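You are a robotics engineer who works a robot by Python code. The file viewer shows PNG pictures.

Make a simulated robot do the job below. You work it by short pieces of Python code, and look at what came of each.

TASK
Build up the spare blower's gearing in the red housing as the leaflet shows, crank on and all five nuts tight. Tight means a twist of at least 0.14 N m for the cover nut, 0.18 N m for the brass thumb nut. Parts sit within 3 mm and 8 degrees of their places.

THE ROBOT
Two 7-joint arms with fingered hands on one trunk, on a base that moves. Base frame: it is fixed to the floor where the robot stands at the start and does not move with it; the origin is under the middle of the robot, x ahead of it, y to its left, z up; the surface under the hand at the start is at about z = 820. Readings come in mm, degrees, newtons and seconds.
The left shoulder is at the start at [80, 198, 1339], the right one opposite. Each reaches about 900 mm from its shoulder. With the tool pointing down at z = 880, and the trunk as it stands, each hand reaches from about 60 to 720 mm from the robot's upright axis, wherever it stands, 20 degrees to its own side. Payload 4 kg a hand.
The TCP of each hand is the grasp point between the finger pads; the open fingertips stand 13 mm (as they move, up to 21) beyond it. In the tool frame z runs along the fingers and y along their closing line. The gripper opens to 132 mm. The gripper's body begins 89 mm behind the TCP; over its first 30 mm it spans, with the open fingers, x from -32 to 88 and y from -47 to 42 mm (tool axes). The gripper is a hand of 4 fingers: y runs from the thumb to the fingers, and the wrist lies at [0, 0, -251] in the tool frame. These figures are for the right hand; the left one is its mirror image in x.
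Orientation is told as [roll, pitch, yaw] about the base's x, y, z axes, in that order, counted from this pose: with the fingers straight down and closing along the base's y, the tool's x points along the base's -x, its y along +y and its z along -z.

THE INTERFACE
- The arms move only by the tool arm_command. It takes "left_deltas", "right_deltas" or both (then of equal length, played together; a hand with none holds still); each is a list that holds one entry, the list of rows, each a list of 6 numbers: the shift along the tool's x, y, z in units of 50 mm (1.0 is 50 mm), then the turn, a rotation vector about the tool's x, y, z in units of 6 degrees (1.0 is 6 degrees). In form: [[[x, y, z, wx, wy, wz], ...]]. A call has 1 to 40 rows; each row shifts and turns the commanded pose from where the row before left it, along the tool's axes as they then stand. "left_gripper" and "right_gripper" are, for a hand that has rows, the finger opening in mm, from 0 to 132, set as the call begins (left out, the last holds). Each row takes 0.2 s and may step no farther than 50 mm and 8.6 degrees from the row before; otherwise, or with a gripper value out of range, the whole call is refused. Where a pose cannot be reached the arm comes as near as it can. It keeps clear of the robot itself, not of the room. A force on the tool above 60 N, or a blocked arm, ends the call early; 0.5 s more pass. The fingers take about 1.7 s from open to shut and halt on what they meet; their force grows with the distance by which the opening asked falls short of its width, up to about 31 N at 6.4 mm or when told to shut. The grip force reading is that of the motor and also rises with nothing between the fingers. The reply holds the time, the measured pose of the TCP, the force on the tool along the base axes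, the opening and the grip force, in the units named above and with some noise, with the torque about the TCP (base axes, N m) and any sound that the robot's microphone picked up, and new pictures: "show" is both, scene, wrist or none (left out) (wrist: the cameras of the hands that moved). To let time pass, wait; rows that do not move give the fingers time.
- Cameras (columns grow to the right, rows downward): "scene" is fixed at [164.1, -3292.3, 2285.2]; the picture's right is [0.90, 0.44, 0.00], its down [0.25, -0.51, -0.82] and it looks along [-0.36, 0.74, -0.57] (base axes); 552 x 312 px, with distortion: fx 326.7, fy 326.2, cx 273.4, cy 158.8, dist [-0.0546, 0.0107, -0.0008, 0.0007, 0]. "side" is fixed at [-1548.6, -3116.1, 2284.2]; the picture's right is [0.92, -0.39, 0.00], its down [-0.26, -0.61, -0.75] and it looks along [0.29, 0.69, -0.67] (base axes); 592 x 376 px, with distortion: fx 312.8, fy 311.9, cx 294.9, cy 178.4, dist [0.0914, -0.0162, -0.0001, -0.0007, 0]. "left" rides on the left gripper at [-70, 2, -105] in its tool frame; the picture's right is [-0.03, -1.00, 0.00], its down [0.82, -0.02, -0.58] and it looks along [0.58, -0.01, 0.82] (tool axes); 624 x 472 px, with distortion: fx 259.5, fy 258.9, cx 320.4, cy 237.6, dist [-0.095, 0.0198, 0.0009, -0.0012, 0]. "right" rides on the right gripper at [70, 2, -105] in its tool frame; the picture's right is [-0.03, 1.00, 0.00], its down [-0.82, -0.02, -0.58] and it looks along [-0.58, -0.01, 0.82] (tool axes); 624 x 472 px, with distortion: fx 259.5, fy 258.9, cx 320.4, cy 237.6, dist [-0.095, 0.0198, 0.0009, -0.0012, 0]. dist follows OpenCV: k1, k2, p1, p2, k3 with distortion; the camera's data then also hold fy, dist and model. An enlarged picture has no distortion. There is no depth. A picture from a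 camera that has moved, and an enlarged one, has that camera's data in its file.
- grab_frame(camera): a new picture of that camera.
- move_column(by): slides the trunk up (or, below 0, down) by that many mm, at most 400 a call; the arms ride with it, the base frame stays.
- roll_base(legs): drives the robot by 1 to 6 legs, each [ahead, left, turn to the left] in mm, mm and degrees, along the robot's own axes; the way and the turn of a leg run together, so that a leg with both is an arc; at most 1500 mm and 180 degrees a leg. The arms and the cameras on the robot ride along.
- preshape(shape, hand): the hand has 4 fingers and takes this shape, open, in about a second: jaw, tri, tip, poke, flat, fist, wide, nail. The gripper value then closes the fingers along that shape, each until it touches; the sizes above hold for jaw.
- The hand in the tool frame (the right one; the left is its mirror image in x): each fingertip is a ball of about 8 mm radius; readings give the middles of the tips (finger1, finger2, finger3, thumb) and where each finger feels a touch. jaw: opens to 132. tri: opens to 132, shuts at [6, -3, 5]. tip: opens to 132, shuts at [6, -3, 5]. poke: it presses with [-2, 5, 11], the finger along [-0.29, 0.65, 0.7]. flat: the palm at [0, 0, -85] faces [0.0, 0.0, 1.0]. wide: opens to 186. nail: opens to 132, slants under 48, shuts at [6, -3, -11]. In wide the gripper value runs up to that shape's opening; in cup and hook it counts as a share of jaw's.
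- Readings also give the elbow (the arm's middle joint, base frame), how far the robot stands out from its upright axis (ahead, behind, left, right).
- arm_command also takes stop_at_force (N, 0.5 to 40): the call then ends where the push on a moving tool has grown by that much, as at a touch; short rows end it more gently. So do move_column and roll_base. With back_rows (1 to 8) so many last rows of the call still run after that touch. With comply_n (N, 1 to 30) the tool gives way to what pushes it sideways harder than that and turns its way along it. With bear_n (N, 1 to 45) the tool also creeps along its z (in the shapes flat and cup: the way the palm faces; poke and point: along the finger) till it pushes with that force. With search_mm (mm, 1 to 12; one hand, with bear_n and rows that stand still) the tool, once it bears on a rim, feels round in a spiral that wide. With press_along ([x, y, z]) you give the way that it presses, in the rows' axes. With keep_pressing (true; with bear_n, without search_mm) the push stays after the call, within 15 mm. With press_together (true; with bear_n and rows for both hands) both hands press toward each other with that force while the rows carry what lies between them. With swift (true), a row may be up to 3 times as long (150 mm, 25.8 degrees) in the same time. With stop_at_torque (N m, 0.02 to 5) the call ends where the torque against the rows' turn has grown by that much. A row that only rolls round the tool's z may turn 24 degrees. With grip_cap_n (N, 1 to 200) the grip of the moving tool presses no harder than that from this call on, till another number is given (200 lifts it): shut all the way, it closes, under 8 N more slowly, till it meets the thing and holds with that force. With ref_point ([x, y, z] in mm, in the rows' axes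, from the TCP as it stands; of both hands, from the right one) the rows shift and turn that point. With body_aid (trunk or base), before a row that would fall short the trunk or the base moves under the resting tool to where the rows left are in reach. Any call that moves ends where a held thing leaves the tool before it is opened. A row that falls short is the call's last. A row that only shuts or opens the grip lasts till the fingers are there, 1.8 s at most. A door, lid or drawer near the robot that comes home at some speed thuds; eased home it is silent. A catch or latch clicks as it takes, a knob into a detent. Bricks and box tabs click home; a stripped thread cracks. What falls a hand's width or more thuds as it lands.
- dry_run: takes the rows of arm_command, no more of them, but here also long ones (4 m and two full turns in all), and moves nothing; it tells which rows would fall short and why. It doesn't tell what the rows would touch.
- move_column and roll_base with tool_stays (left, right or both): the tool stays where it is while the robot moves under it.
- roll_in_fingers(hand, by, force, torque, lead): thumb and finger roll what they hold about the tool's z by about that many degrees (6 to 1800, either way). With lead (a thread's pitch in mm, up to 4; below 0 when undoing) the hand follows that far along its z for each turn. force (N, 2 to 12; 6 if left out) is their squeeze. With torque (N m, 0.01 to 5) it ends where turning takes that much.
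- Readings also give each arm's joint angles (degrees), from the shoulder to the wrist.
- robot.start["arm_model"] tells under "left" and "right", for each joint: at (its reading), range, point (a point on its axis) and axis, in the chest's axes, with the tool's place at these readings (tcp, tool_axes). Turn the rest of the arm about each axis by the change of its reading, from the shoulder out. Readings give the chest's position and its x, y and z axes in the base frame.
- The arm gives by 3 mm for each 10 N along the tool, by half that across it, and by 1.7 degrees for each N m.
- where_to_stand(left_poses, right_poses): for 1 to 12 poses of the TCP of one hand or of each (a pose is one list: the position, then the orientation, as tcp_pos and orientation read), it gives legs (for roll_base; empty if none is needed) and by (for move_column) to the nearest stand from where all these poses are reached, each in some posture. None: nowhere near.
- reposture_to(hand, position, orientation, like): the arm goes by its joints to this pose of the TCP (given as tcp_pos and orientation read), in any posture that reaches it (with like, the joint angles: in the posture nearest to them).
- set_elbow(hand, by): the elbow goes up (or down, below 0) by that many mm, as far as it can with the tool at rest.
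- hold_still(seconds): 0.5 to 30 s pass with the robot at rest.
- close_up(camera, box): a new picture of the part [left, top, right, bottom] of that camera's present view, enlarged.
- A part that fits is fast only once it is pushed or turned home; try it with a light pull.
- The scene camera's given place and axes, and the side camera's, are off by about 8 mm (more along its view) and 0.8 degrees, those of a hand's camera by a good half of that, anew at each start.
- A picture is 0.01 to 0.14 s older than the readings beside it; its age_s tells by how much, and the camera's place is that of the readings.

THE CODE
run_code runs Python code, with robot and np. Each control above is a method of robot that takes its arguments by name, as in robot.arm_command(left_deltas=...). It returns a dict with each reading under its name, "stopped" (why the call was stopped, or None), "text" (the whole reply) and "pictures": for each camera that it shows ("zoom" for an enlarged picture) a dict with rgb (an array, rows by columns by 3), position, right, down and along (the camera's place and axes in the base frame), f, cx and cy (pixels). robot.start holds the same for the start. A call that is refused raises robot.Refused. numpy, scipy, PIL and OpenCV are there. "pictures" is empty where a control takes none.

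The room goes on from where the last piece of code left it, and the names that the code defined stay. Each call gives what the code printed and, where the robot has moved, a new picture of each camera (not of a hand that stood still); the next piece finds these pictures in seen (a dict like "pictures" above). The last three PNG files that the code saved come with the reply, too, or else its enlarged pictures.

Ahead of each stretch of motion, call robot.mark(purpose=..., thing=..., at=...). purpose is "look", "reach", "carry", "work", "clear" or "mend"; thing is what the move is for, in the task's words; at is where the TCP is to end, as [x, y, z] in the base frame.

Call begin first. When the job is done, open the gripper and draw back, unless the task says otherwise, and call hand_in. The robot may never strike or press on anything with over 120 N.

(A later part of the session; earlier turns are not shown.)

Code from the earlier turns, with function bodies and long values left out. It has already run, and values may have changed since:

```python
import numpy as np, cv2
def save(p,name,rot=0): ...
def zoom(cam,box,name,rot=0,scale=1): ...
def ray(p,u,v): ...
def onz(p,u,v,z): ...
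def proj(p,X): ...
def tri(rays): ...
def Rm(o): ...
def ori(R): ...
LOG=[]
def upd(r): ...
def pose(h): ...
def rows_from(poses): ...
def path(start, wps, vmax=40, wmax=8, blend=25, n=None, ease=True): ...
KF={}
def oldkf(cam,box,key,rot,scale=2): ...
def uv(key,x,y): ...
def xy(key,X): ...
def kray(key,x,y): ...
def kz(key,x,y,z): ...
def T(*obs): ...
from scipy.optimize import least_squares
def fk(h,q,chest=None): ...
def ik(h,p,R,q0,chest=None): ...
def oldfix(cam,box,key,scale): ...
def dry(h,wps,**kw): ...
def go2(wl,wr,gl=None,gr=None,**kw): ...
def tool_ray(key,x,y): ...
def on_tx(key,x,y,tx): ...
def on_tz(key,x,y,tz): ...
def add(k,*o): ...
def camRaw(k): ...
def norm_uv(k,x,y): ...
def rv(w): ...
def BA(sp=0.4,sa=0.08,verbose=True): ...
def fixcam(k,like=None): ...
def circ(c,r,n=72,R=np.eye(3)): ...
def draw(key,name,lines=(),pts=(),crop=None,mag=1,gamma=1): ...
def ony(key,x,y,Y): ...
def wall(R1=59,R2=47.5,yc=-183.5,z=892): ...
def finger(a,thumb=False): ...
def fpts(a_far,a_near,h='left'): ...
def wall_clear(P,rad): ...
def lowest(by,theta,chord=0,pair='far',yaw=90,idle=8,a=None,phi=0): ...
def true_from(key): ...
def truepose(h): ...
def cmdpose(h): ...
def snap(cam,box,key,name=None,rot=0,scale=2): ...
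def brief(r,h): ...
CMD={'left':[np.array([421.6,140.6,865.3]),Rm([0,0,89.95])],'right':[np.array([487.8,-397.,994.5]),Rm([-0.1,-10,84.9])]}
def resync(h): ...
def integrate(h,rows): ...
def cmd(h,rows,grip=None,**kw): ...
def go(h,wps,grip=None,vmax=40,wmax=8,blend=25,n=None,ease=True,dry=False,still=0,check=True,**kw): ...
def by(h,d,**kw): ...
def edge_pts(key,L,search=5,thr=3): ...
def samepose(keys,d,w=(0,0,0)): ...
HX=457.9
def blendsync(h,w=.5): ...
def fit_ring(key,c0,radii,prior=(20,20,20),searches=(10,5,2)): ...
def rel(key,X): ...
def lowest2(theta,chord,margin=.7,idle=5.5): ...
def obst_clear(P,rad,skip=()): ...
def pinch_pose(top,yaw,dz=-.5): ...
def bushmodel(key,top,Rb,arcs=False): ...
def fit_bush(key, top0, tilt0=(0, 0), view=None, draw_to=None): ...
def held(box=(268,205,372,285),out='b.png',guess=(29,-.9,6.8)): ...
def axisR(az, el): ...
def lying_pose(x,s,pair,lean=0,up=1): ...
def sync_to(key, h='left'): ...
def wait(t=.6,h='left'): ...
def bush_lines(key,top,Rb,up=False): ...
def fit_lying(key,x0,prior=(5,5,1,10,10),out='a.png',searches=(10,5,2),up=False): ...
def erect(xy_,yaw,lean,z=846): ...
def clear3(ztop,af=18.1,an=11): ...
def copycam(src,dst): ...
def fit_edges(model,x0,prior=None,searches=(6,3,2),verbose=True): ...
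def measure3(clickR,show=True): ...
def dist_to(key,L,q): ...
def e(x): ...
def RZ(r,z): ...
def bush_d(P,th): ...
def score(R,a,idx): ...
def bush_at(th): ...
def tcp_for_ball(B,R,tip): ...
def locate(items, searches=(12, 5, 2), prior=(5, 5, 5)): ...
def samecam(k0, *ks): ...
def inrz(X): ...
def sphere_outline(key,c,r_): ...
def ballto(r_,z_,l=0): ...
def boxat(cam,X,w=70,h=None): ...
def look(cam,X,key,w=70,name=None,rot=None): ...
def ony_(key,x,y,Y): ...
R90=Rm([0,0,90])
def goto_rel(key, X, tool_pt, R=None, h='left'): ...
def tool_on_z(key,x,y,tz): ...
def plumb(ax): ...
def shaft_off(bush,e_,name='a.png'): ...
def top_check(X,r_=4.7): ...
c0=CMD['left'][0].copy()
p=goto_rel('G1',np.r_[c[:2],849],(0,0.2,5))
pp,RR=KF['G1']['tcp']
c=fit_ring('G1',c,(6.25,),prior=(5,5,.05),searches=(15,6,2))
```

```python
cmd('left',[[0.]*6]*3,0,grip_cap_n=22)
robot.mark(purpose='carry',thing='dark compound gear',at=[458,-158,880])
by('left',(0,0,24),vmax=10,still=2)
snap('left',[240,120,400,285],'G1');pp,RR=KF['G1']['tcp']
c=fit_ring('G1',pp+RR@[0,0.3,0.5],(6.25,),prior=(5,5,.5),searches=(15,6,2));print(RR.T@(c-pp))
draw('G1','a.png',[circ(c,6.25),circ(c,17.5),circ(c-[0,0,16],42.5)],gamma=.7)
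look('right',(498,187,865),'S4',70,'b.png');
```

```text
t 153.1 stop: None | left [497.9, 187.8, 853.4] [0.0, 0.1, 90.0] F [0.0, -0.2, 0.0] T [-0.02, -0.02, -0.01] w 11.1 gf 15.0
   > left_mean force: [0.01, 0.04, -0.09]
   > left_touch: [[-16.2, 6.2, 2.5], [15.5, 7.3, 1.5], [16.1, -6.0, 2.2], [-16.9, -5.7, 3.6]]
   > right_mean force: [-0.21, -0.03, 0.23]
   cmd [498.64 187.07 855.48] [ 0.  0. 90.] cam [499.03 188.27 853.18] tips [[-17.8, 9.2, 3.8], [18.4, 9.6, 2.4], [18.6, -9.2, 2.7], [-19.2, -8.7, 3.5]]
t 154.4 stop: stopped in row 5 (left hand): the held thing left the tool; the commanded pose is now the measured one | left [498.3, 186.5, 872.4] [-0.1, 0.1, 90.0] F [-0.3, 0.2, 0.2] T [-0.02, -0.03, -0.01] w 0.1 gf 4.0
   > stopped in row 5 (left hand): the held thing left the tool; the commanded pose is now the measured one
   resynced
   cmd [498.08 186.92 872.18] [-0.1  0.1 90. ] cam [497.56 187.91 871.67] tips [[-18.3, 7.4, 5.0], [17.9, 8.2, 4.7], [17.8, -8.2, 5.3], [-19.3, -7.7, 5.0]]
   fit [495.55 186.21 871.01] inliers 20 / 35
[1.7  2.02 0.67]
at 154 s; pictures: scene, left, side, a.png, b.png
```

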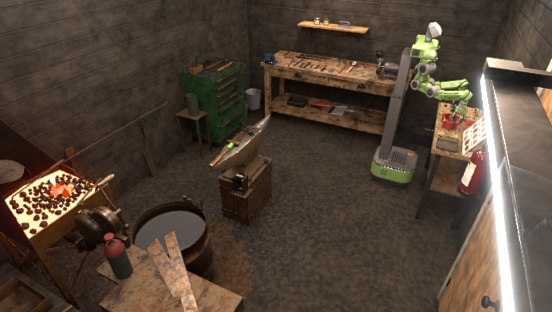

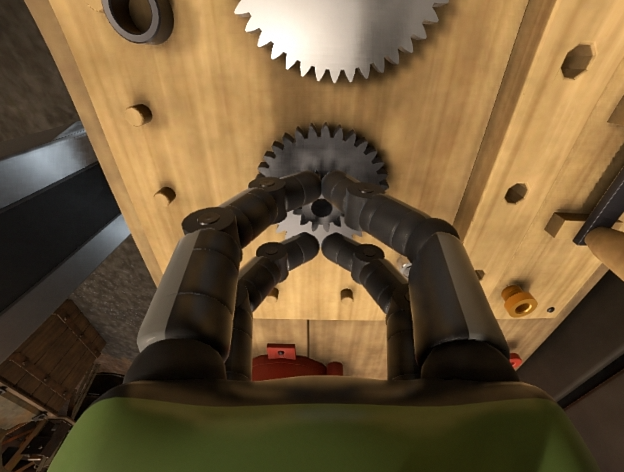

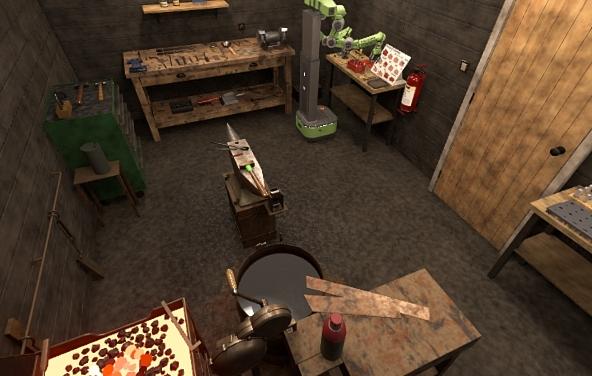

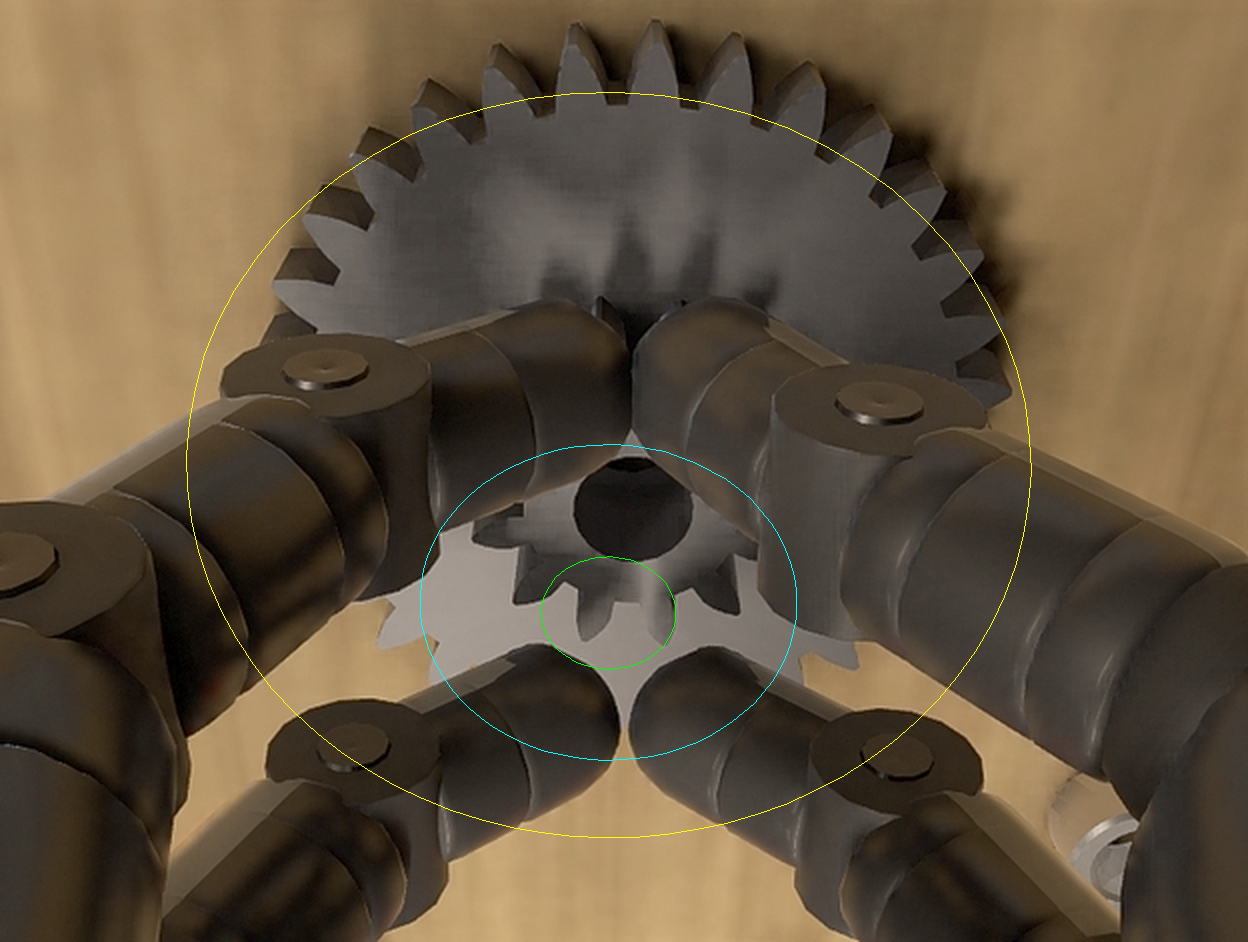

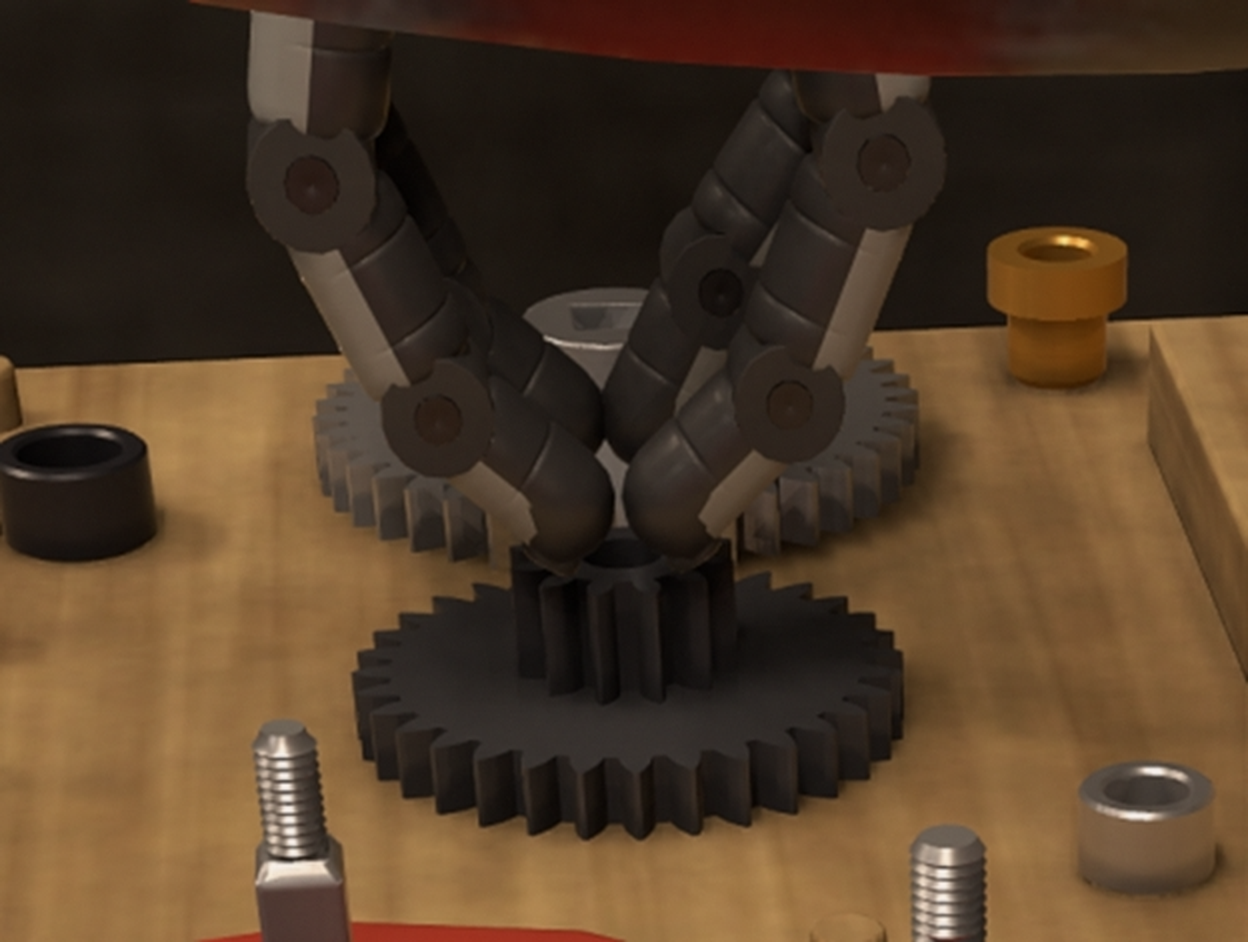

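```python
snap('left',[250,110,394,250],'G1');pp,RR=KF['G1']['tcp']
c=fit_ring('G1',np.array([498.,188.,853.4]),(6.25,),prior=(5,5,.05),searches=(12,5,2));print(c,RR.T@(c-pp))
def gear_outline(c,N,m,ph,R=np.eye(3),a0=0,a1=360,tipw=.5):
    rp=N*m/2;out=[]
    for k in range(N):
        a=ph+360*k/N
        if (a-a0)%360>(a1-a0): continue
        prof=[(rp-1.25*m,1.85),(rp-.5*m,1.95),(rp,1.7),(rp+.5*m,1.15),(rp+m,tipw*.6)]
        for s in(-1,1):
            pts=np.array([[r_*np.cos(np.radians(a)+s*w/r_),r_*np.sin(np.radians(a)+s*w/r_),0] for r_,w in prof])
            out.append(np.array(c)+pts@R.T)
    return out
draw('G1','a.png',[circ(c,6.25),circ(c,17.5),circ(c-[0,0,16],42.5)],gamma=.7)
look('right',(498,187,845),'S4',55,'b.png');
```

```text
fit [498.05 187.55 853.38] inliers 30 / 63
[498.05 187.55 853.38] [ 0.42 -0.53 18.29]
at 154 s; pictures: a.png, b.png
```

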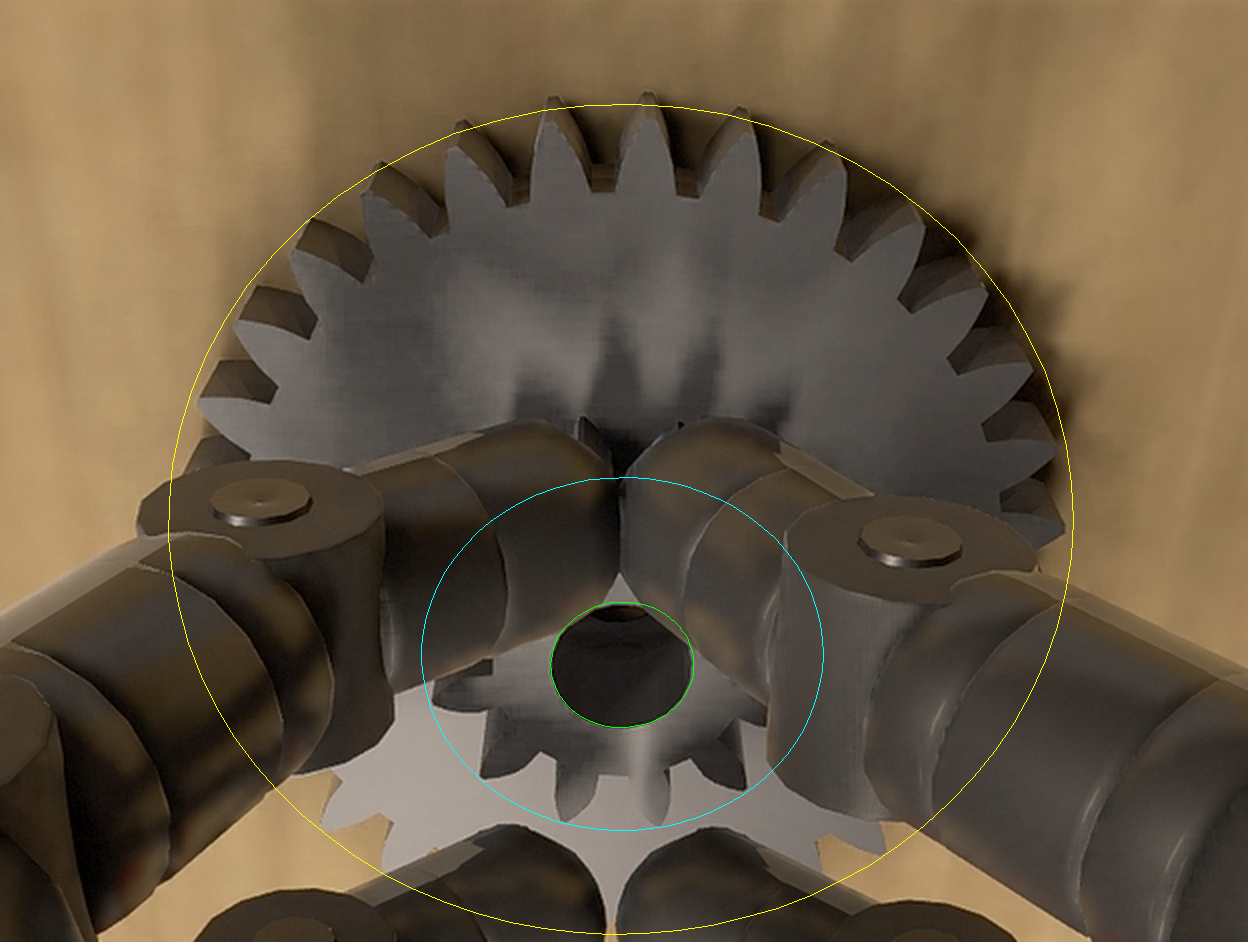

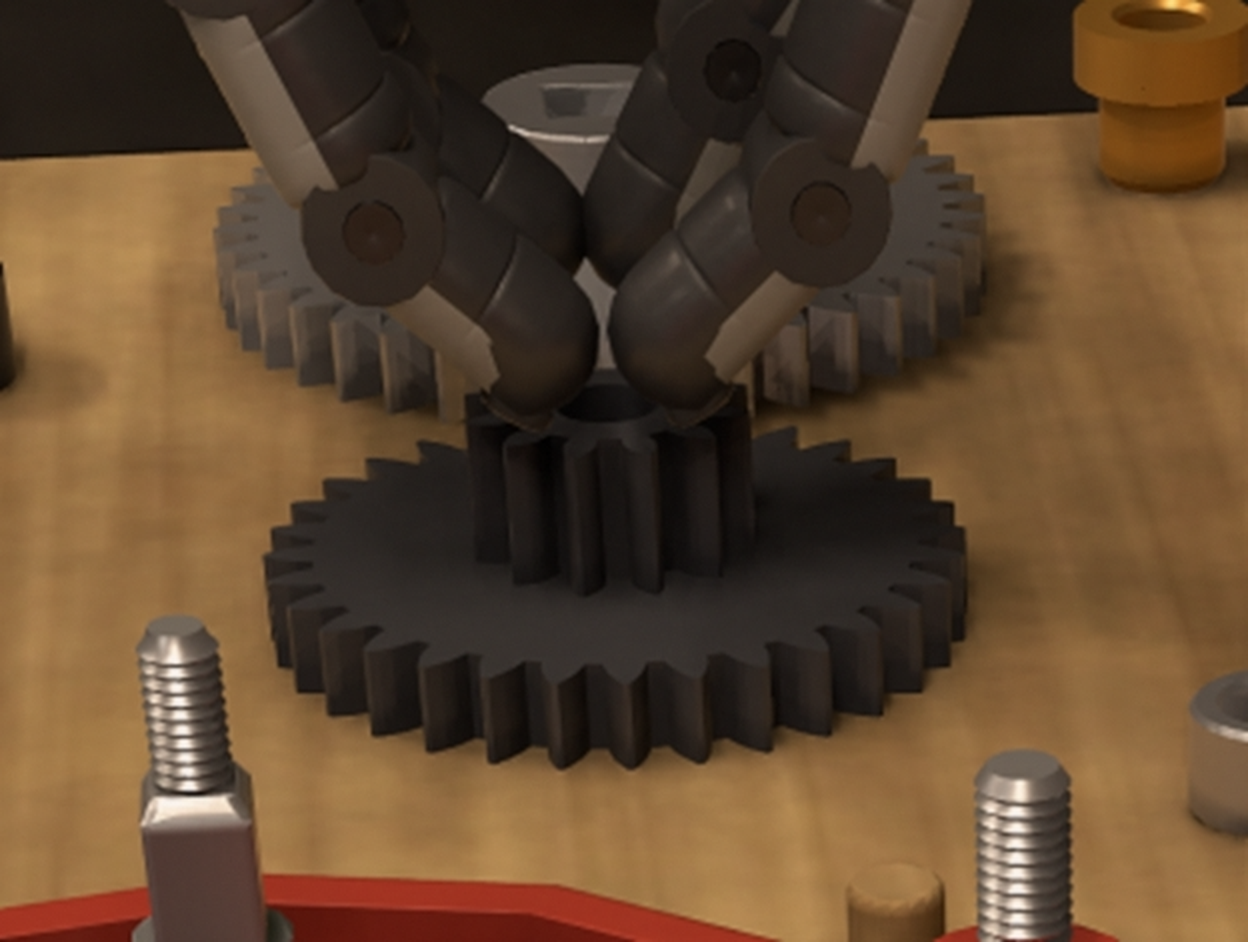

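```python
def polar(key,pts,c,z):
    for q in pts: v=kz(key,*q,z)-c;print(np.hypot(*v[:2]).round(1),np.degrees(np.arctan2(v[1],v[0])).round(1),end=' | ')
    print()
polar('G1',[(566,821),(657,823),(481,777),(745,790),(432,706)],c,853.4)
polar('G1',[(650,121),(549,124),(748,136),(452,149),(198,403),(1055,447),(320,827)],c,837)
print([r_ for r_ in LOG[-3:]] if len(str(LOG[-3:]))<1500 else type(LOG[-1]))
robot.mark(purpose='mend',thing='dark compound gear',at=[498,187,851])
Rg=Rm([0,0,103.5])
p=goto_rel('G1',np.r_[c[:2],848.5],(0,0.2,5),Rg);print(p)
go('left',[(p+[0,0,17],Rg),(p+[0,0,3],Rg)],grip=38,vmax=12,wmax=6,blend=2)
by('left',(0,0,-8),vmax=2.5,ease=False,stop_at_force=3)
snap('left',[250,140,394,280],'G1');pp,RR=KF['G1']['tcp']
c=fit_ring('G1',c,(6.25,),prior=(5,5,.05),searches=(15,6,2));print(RR.T@(c-pp))
draw('G1','a.png',[circ(c,6.25),circ(c,17.5),circ(c-[0,0,16],42.5)],gamma=.7)
look('right',(498,187,845),'S4',55,'b.png');
```

```text
17.2 -106.3 | 16.9 -77.6 | 17.3 -137.0 | 17.2 -47.6 | 17.4 -165.5 | 
41.2 88.3 | 41.3 99.6 | 41.3 77.0 | 41.4 111.0 | 41.7 156.3 | 41.5 20.1 | 42.4 -136.7 | 
[]
[498.76 186.61 854.01]
t 155.8 stop: None | left [497.5, 188.6, 857.5] [0.3, -0.2, 103.5] F [0.2, -0.1, 0.5] T [-0.04, 0.01, -0.03] w 37.3 gf 0.1
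   cmd [498.76 186.61 857.01] [  0.    0.  103.5] cam [498.56 188.65 857.82] tips [[-18.0, 27.0, 5.4], [18.2, 26.9, 4.5], [17.6, -26.4, 4.7], [-19.4, -26.3, 4.7]]
t 157.4 stop: stopped in row 4 (left hand): the force on the tool changed by as much as was asked; the commanded pose now lies on the row's line, as far along as the tool got | left [499.6, 188.2, 851.7] [0.2, -0.2, 103.5] F [0.9, -0.2, 1.0] T [-0.03, 0.02, 0.02] w 37.7 gf 0.0
   > left_touch: [[-17.7, 26.7, 14.7], -, [20.4, -25.8, 13.9], -]
   > stopped in row 4 (left hand): the force on the tool changed by as much as was asked; the commanded pose now lies on the row's line, as far along as the tool got
   resynced
   cmd [499.41 188.31 851.91] [  0.2  -0.2 103.5] cam [498.98 188.56 852.41] tips [[-18.0, 27.0, 5.4], [18.2, 26.9, 4.5], [17.9, -26.8, 4.8], [-19.4, -26.3, 4.7]]
   fit [498.   186.92 853.34] inliers 50 / 73
[ 1.36  1.33 -0.92]
at 157 s; pictures: scene, left, side, a.png, b.png
```

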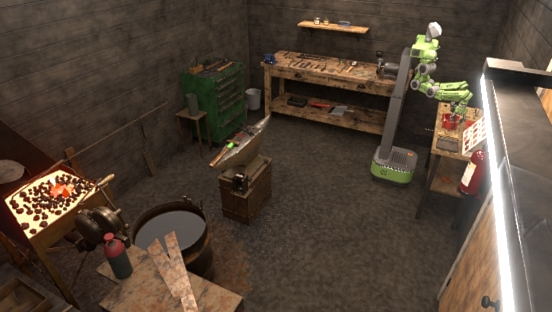

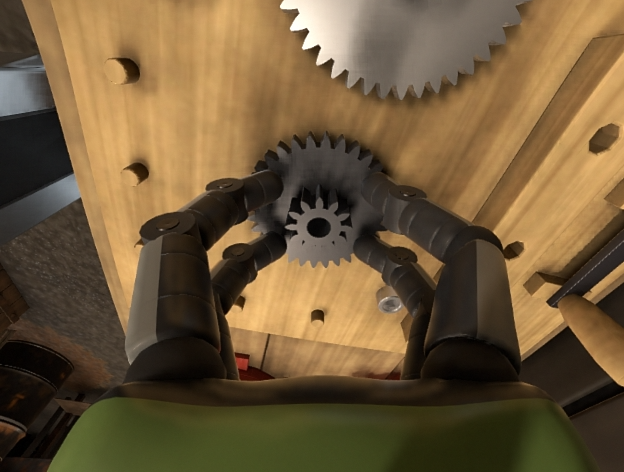

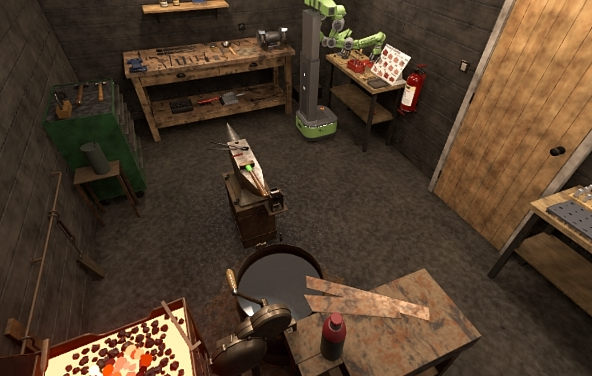

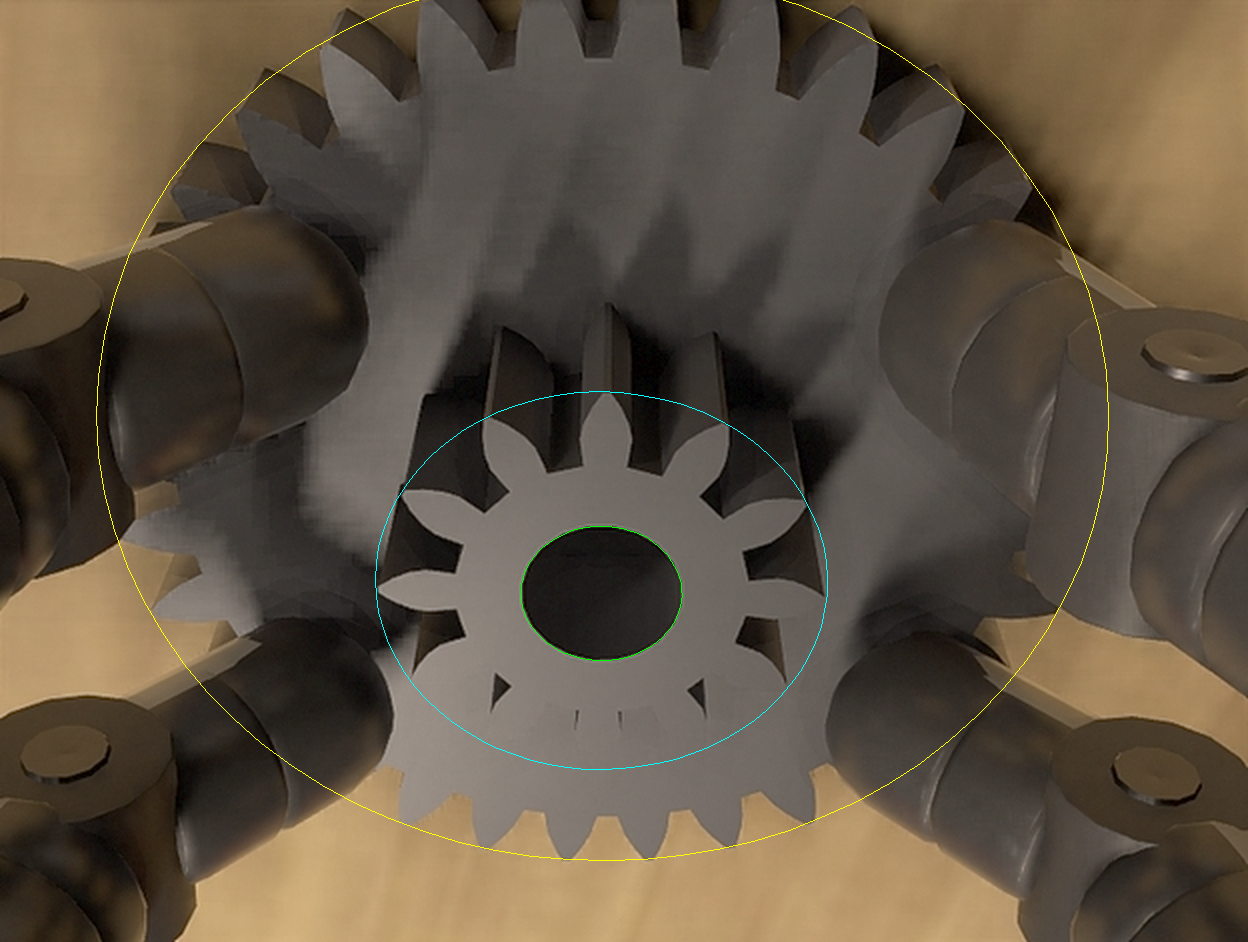

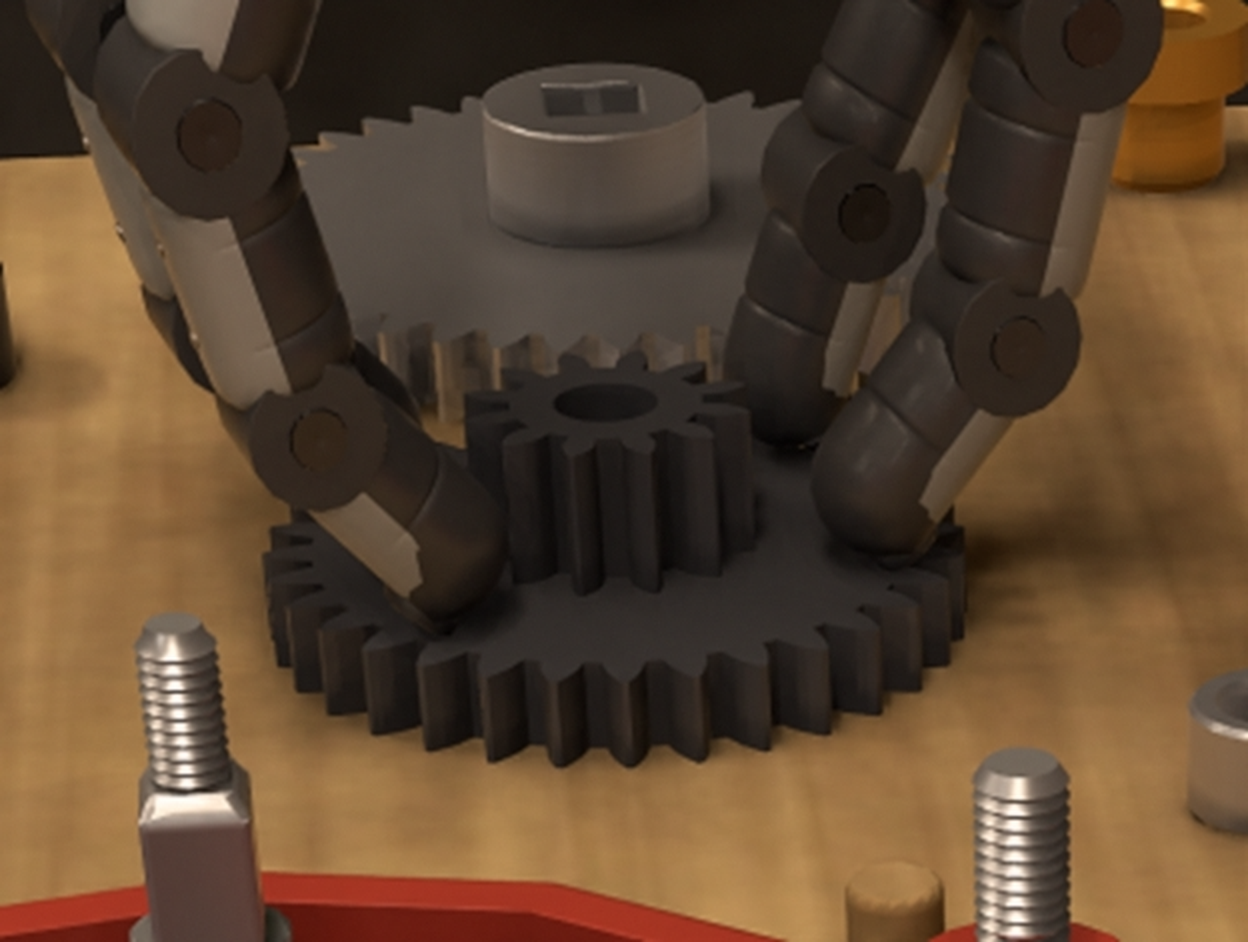

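```python
cmd('left',[[1.2/50,1.2/50,0.5/50,0,0,0],[0,0,.7/50,0,0,0],[0,0,.8/50,0,0,0]]+[[0.]*6]*5,0,grip_cap_n=24)
robot.mark(purpose='carry',thing='dark compound gear',at=[458,-158,878])
by('left',(0,0,8),vmax=3,still=3)
look('right',(498,187,845),'S4',55,'b.png');
snap('left',[250,140,394,280],'G1','a.png');
```

```text
t 159.3 stop: None | left [497.7, 185.3, 851.4] [0.1, -0.1, 103.2] F [3.1, -3.0, 2.3] T [-0.09, 0.07, 0.0] w 13.4 gf 23.5
   > left_mean force: [-0.22, -0.35, 5.01]
   > left_touch: [[-17.3, 8.7, 5.0], [15.3, -0.9, 3.1], [14.5, -1.0, 2.2], [-18.8, -10.3, 4.6]]
   > right_mean force: [-0.08, -0.07, -0.15]
   cmd [498.52 186.87 849.91] [  0.2  -0.2 103.5] cam [498.94 185.11 851.92] tips [[-18.7, 13.1, 4.1], [18.4, 1.7, 1.2], [17.8, -3.7, 0.1], [-18.8, -13.4, 3.9]]
t 161.0 stop: None | left [499.4, 184.7, 855.5] [0.3, 0.0, 103.4] F [-0.6, -1.0, -4.5] T [-0.09, -0.01, 0.0] w 12.6 gf 24.8
   > left_mean force: [-0.31, -1.03, -4.03]
   > left_touch: [[-16.9, 9.5, 4.3], -, -, [-18.0, -9.3, 4.0]]
   > right_mean force: [0.15, 0.14, 0.05]
   cmd [498.52 186.87 857.91] [  0.2  -0.2 103.5] cam [497.81 186.67 854.37] tips [[-17.7, 13.3, 4.6], [17.6, 2.1, 2.1], [17.8, -3.7, 0.1], [-18.8, -13.4, 3.9]]
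at 161 s; pictures: scene, left, side, b.png, a.png
```

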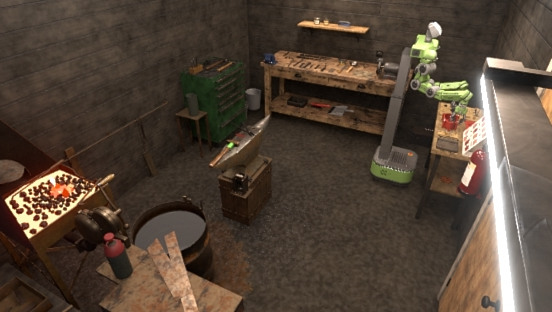

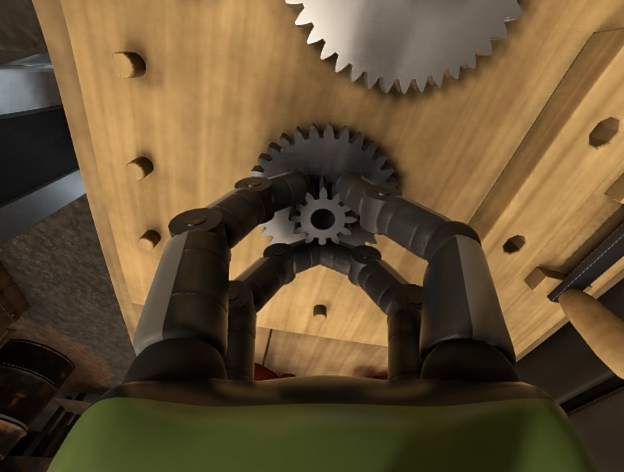

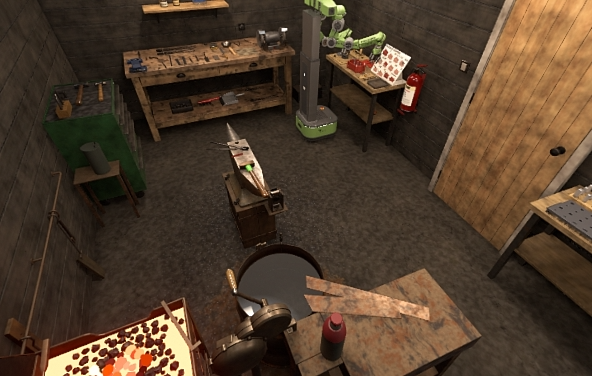

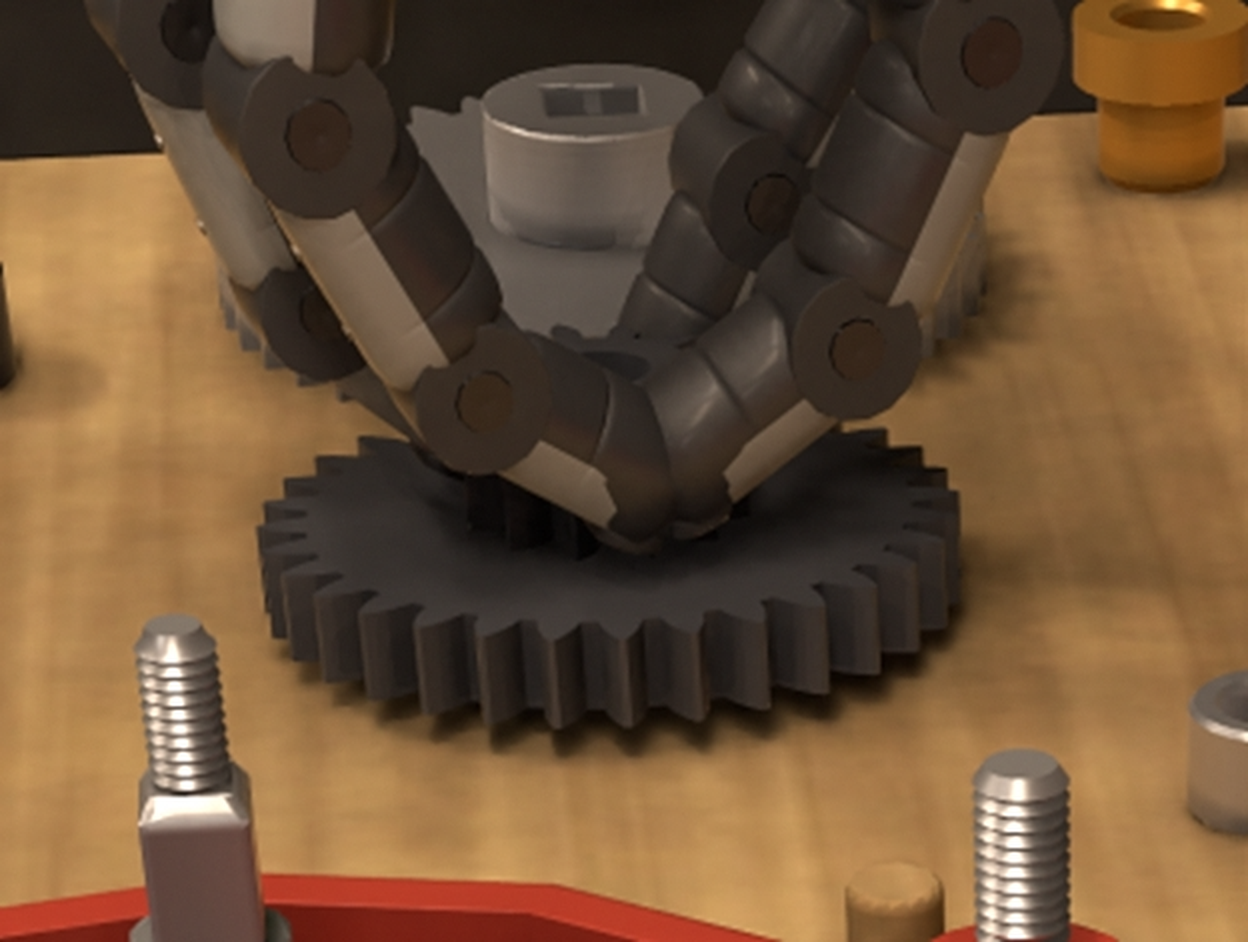

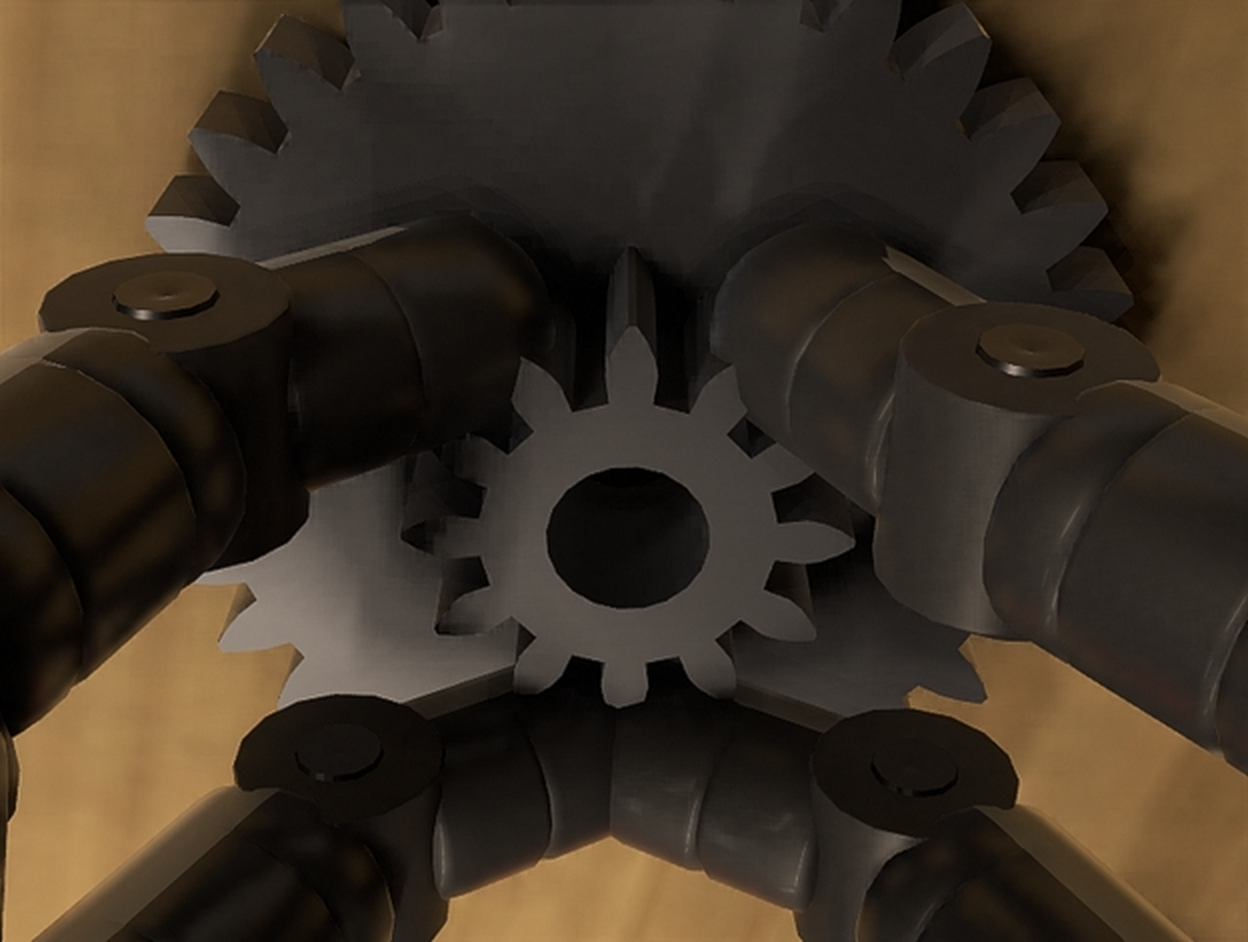

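```python
snap('left',[240,110,410,280],'G2');pp,RR=KF['G1']['tcp']
def tip_fit(items,x0,prior=(9,9,9,9,9,9)):
    # items: (key,pixels,radius,N,phase,dz); pose = centre, tilt x,y, yaw
    def e(x):
        Rg=rv([x[3],x[4],0]);out=[]
        for key,pts,r_,N,ph,dz in items:
            a=np.radians(ph+x[5]+360*np.arange(N)/N);L=x[:3]+np.c_[r_*np.cos(a),r_*np.sin(a),0*a+dz]@Rg.T;Q=xy(key,L)
            for q in pts: j=np.argmin(np.linalg.norm(Q-q,axis=1));out+=list((Q[j]-q)/2)
        return np.r_[out,(x-x0)/np.array(prior)]
    s=least_squares(e,x0,loss='soft_l1',x_scale=[1,1,1,1,1,1]);print('   fit',s.x,'rms px',(2*np.sqrt(np.mean(s.fun[:-6]**2))).round(1));return s.x
x=tip_fit([('G1',[(633,326),(854,541),(816,638),(436,632),(527,358),(732,365)],17.5,12,13.5,0),('G1',[(146,226),(189,137),(255,58),(989,43),(1058,126),(1108,214),(1133,307),(219,644),(986,698)],42.3,32,-1.8,-15.8)],np.r_[pp+RR@[-2.5,0,-1],0,0,0])
print('in tool',RR.T@(x[:3]-pp));Rg=rv([x[3],x[4],0])
draw('G1','a.png',[circ(x[:3],6.25,R=Rg),circ(x[:3],17.5,R=Rg),circ(x[:3]-Rg@[0,0,15.8],42.3,R=Rg)],gamma=.6)
draw('S4','b.png',[circ(x[:3],17.5,R=Rg),circ(x[:3]-Rg@[0,0,15.8],42.3,R=Rg),circ(x[:3]-Rg@[0,0,25.4],42.3,R=Rg)],gamma=.6)
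```

```text
fit [497.75 189.42 854.06  -0.73  -0.68   0.64] rms px 5.6
in tool [-2.68 -0.58  0.32]
at 161 s; pictures: a.png, b.png
```

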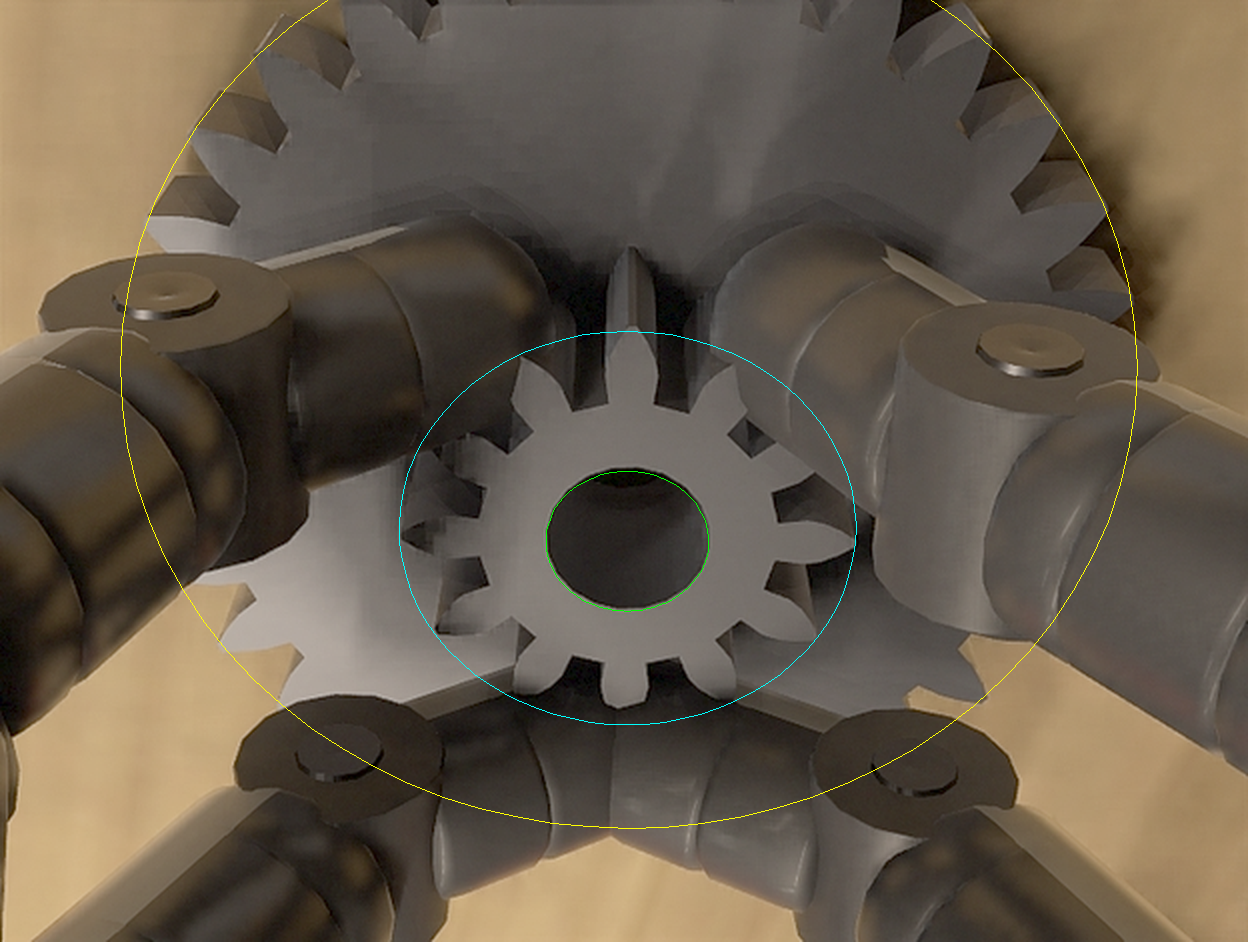

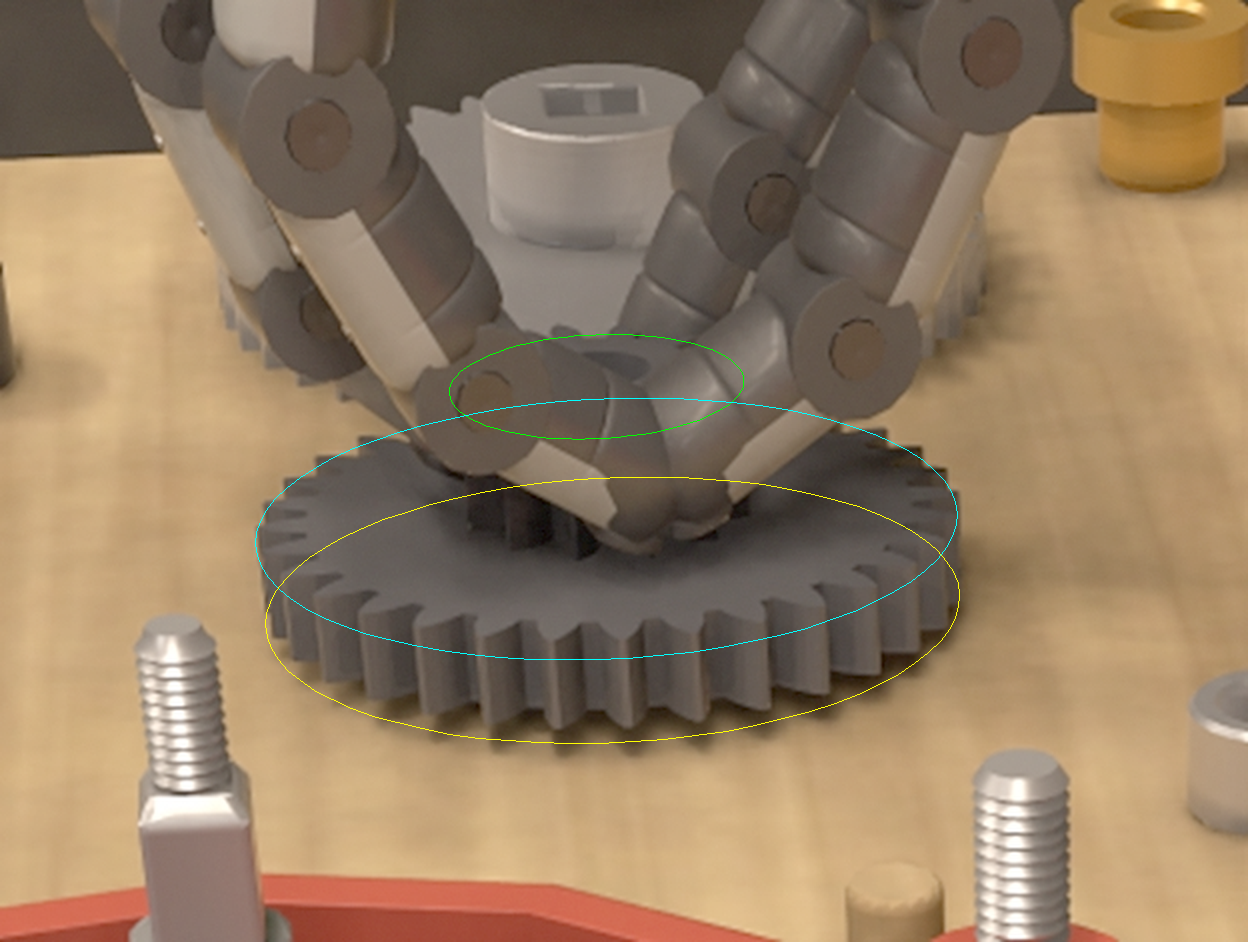

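```python
robot.mark(purpose='mend',thing='dark compound gear',at=[498,205,852])
by('left',(0,0,-5.5),n=2)
cmd('left',[[0.]*6]*1,46)
snap('left',[250,140,394,280],'G1');pp,RR=KF['G1']['tcp']
c=fit_ring('G1',np.array([498,187.5,853.4]),(6.25,),prior=(5,5,.05),searches=(15,6,2));print(RR.T@(c-pp))
draw('G1','a.png',[circ(c,6.25),circ(c,17.5),circ(c-[0,0,16],42.5)],gamma=.7)
```

```text
t 161.7 stop: None | left [496.9, 185.6, 852.7] [0.3, -0.2, 103.3] F [0.6, -0.2, -2.0] T [0.01, 0.02, -0.01] w 12.7 gf 23.9
   > left_touch: [[-16.8, 9.4, 4.3], -, -, [-16.9, -9.9, 3.8]]
   cmd [498.52 186.87 852.41] [  0.2  -0.2 103.5] cam [498.17 185.69 853.63] tips [[-17.7, 13.3, 4.6], [17.6, 2.1, 2.1], [17.8, -3.7, 0.1], [-18.8, -13.4, 3.9]]
t 163.3 stop: None | left [496.6, 186.0, 853.0] [0.2, -0.1, 103.5] F [-0.3, -0.2, 0.4] T [-0.02, -0.03, 0.04] w 47.6 gf 0.1
   > left_mean force: [0.2, -0.56, -0.07]
   > right_mean force: [-0.06, -0.15, 0.01]
   cmd [498.52 186.87 852.41] [  0.2  -0.2 103.5] cam [497.79 186.07 853.84] tips [[-17.5, 30.9, 5.5], [17.6, 30.9, 5.3], [17.5, -32.1, 5.0], [-19.4, -31.2, 5.0]]
   fit [498.08 188.73 853.36] inliers 56 / 73
[-2.52 -0.9   0.49]
at 163 s; pictures: scene, left, side, a.png
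```

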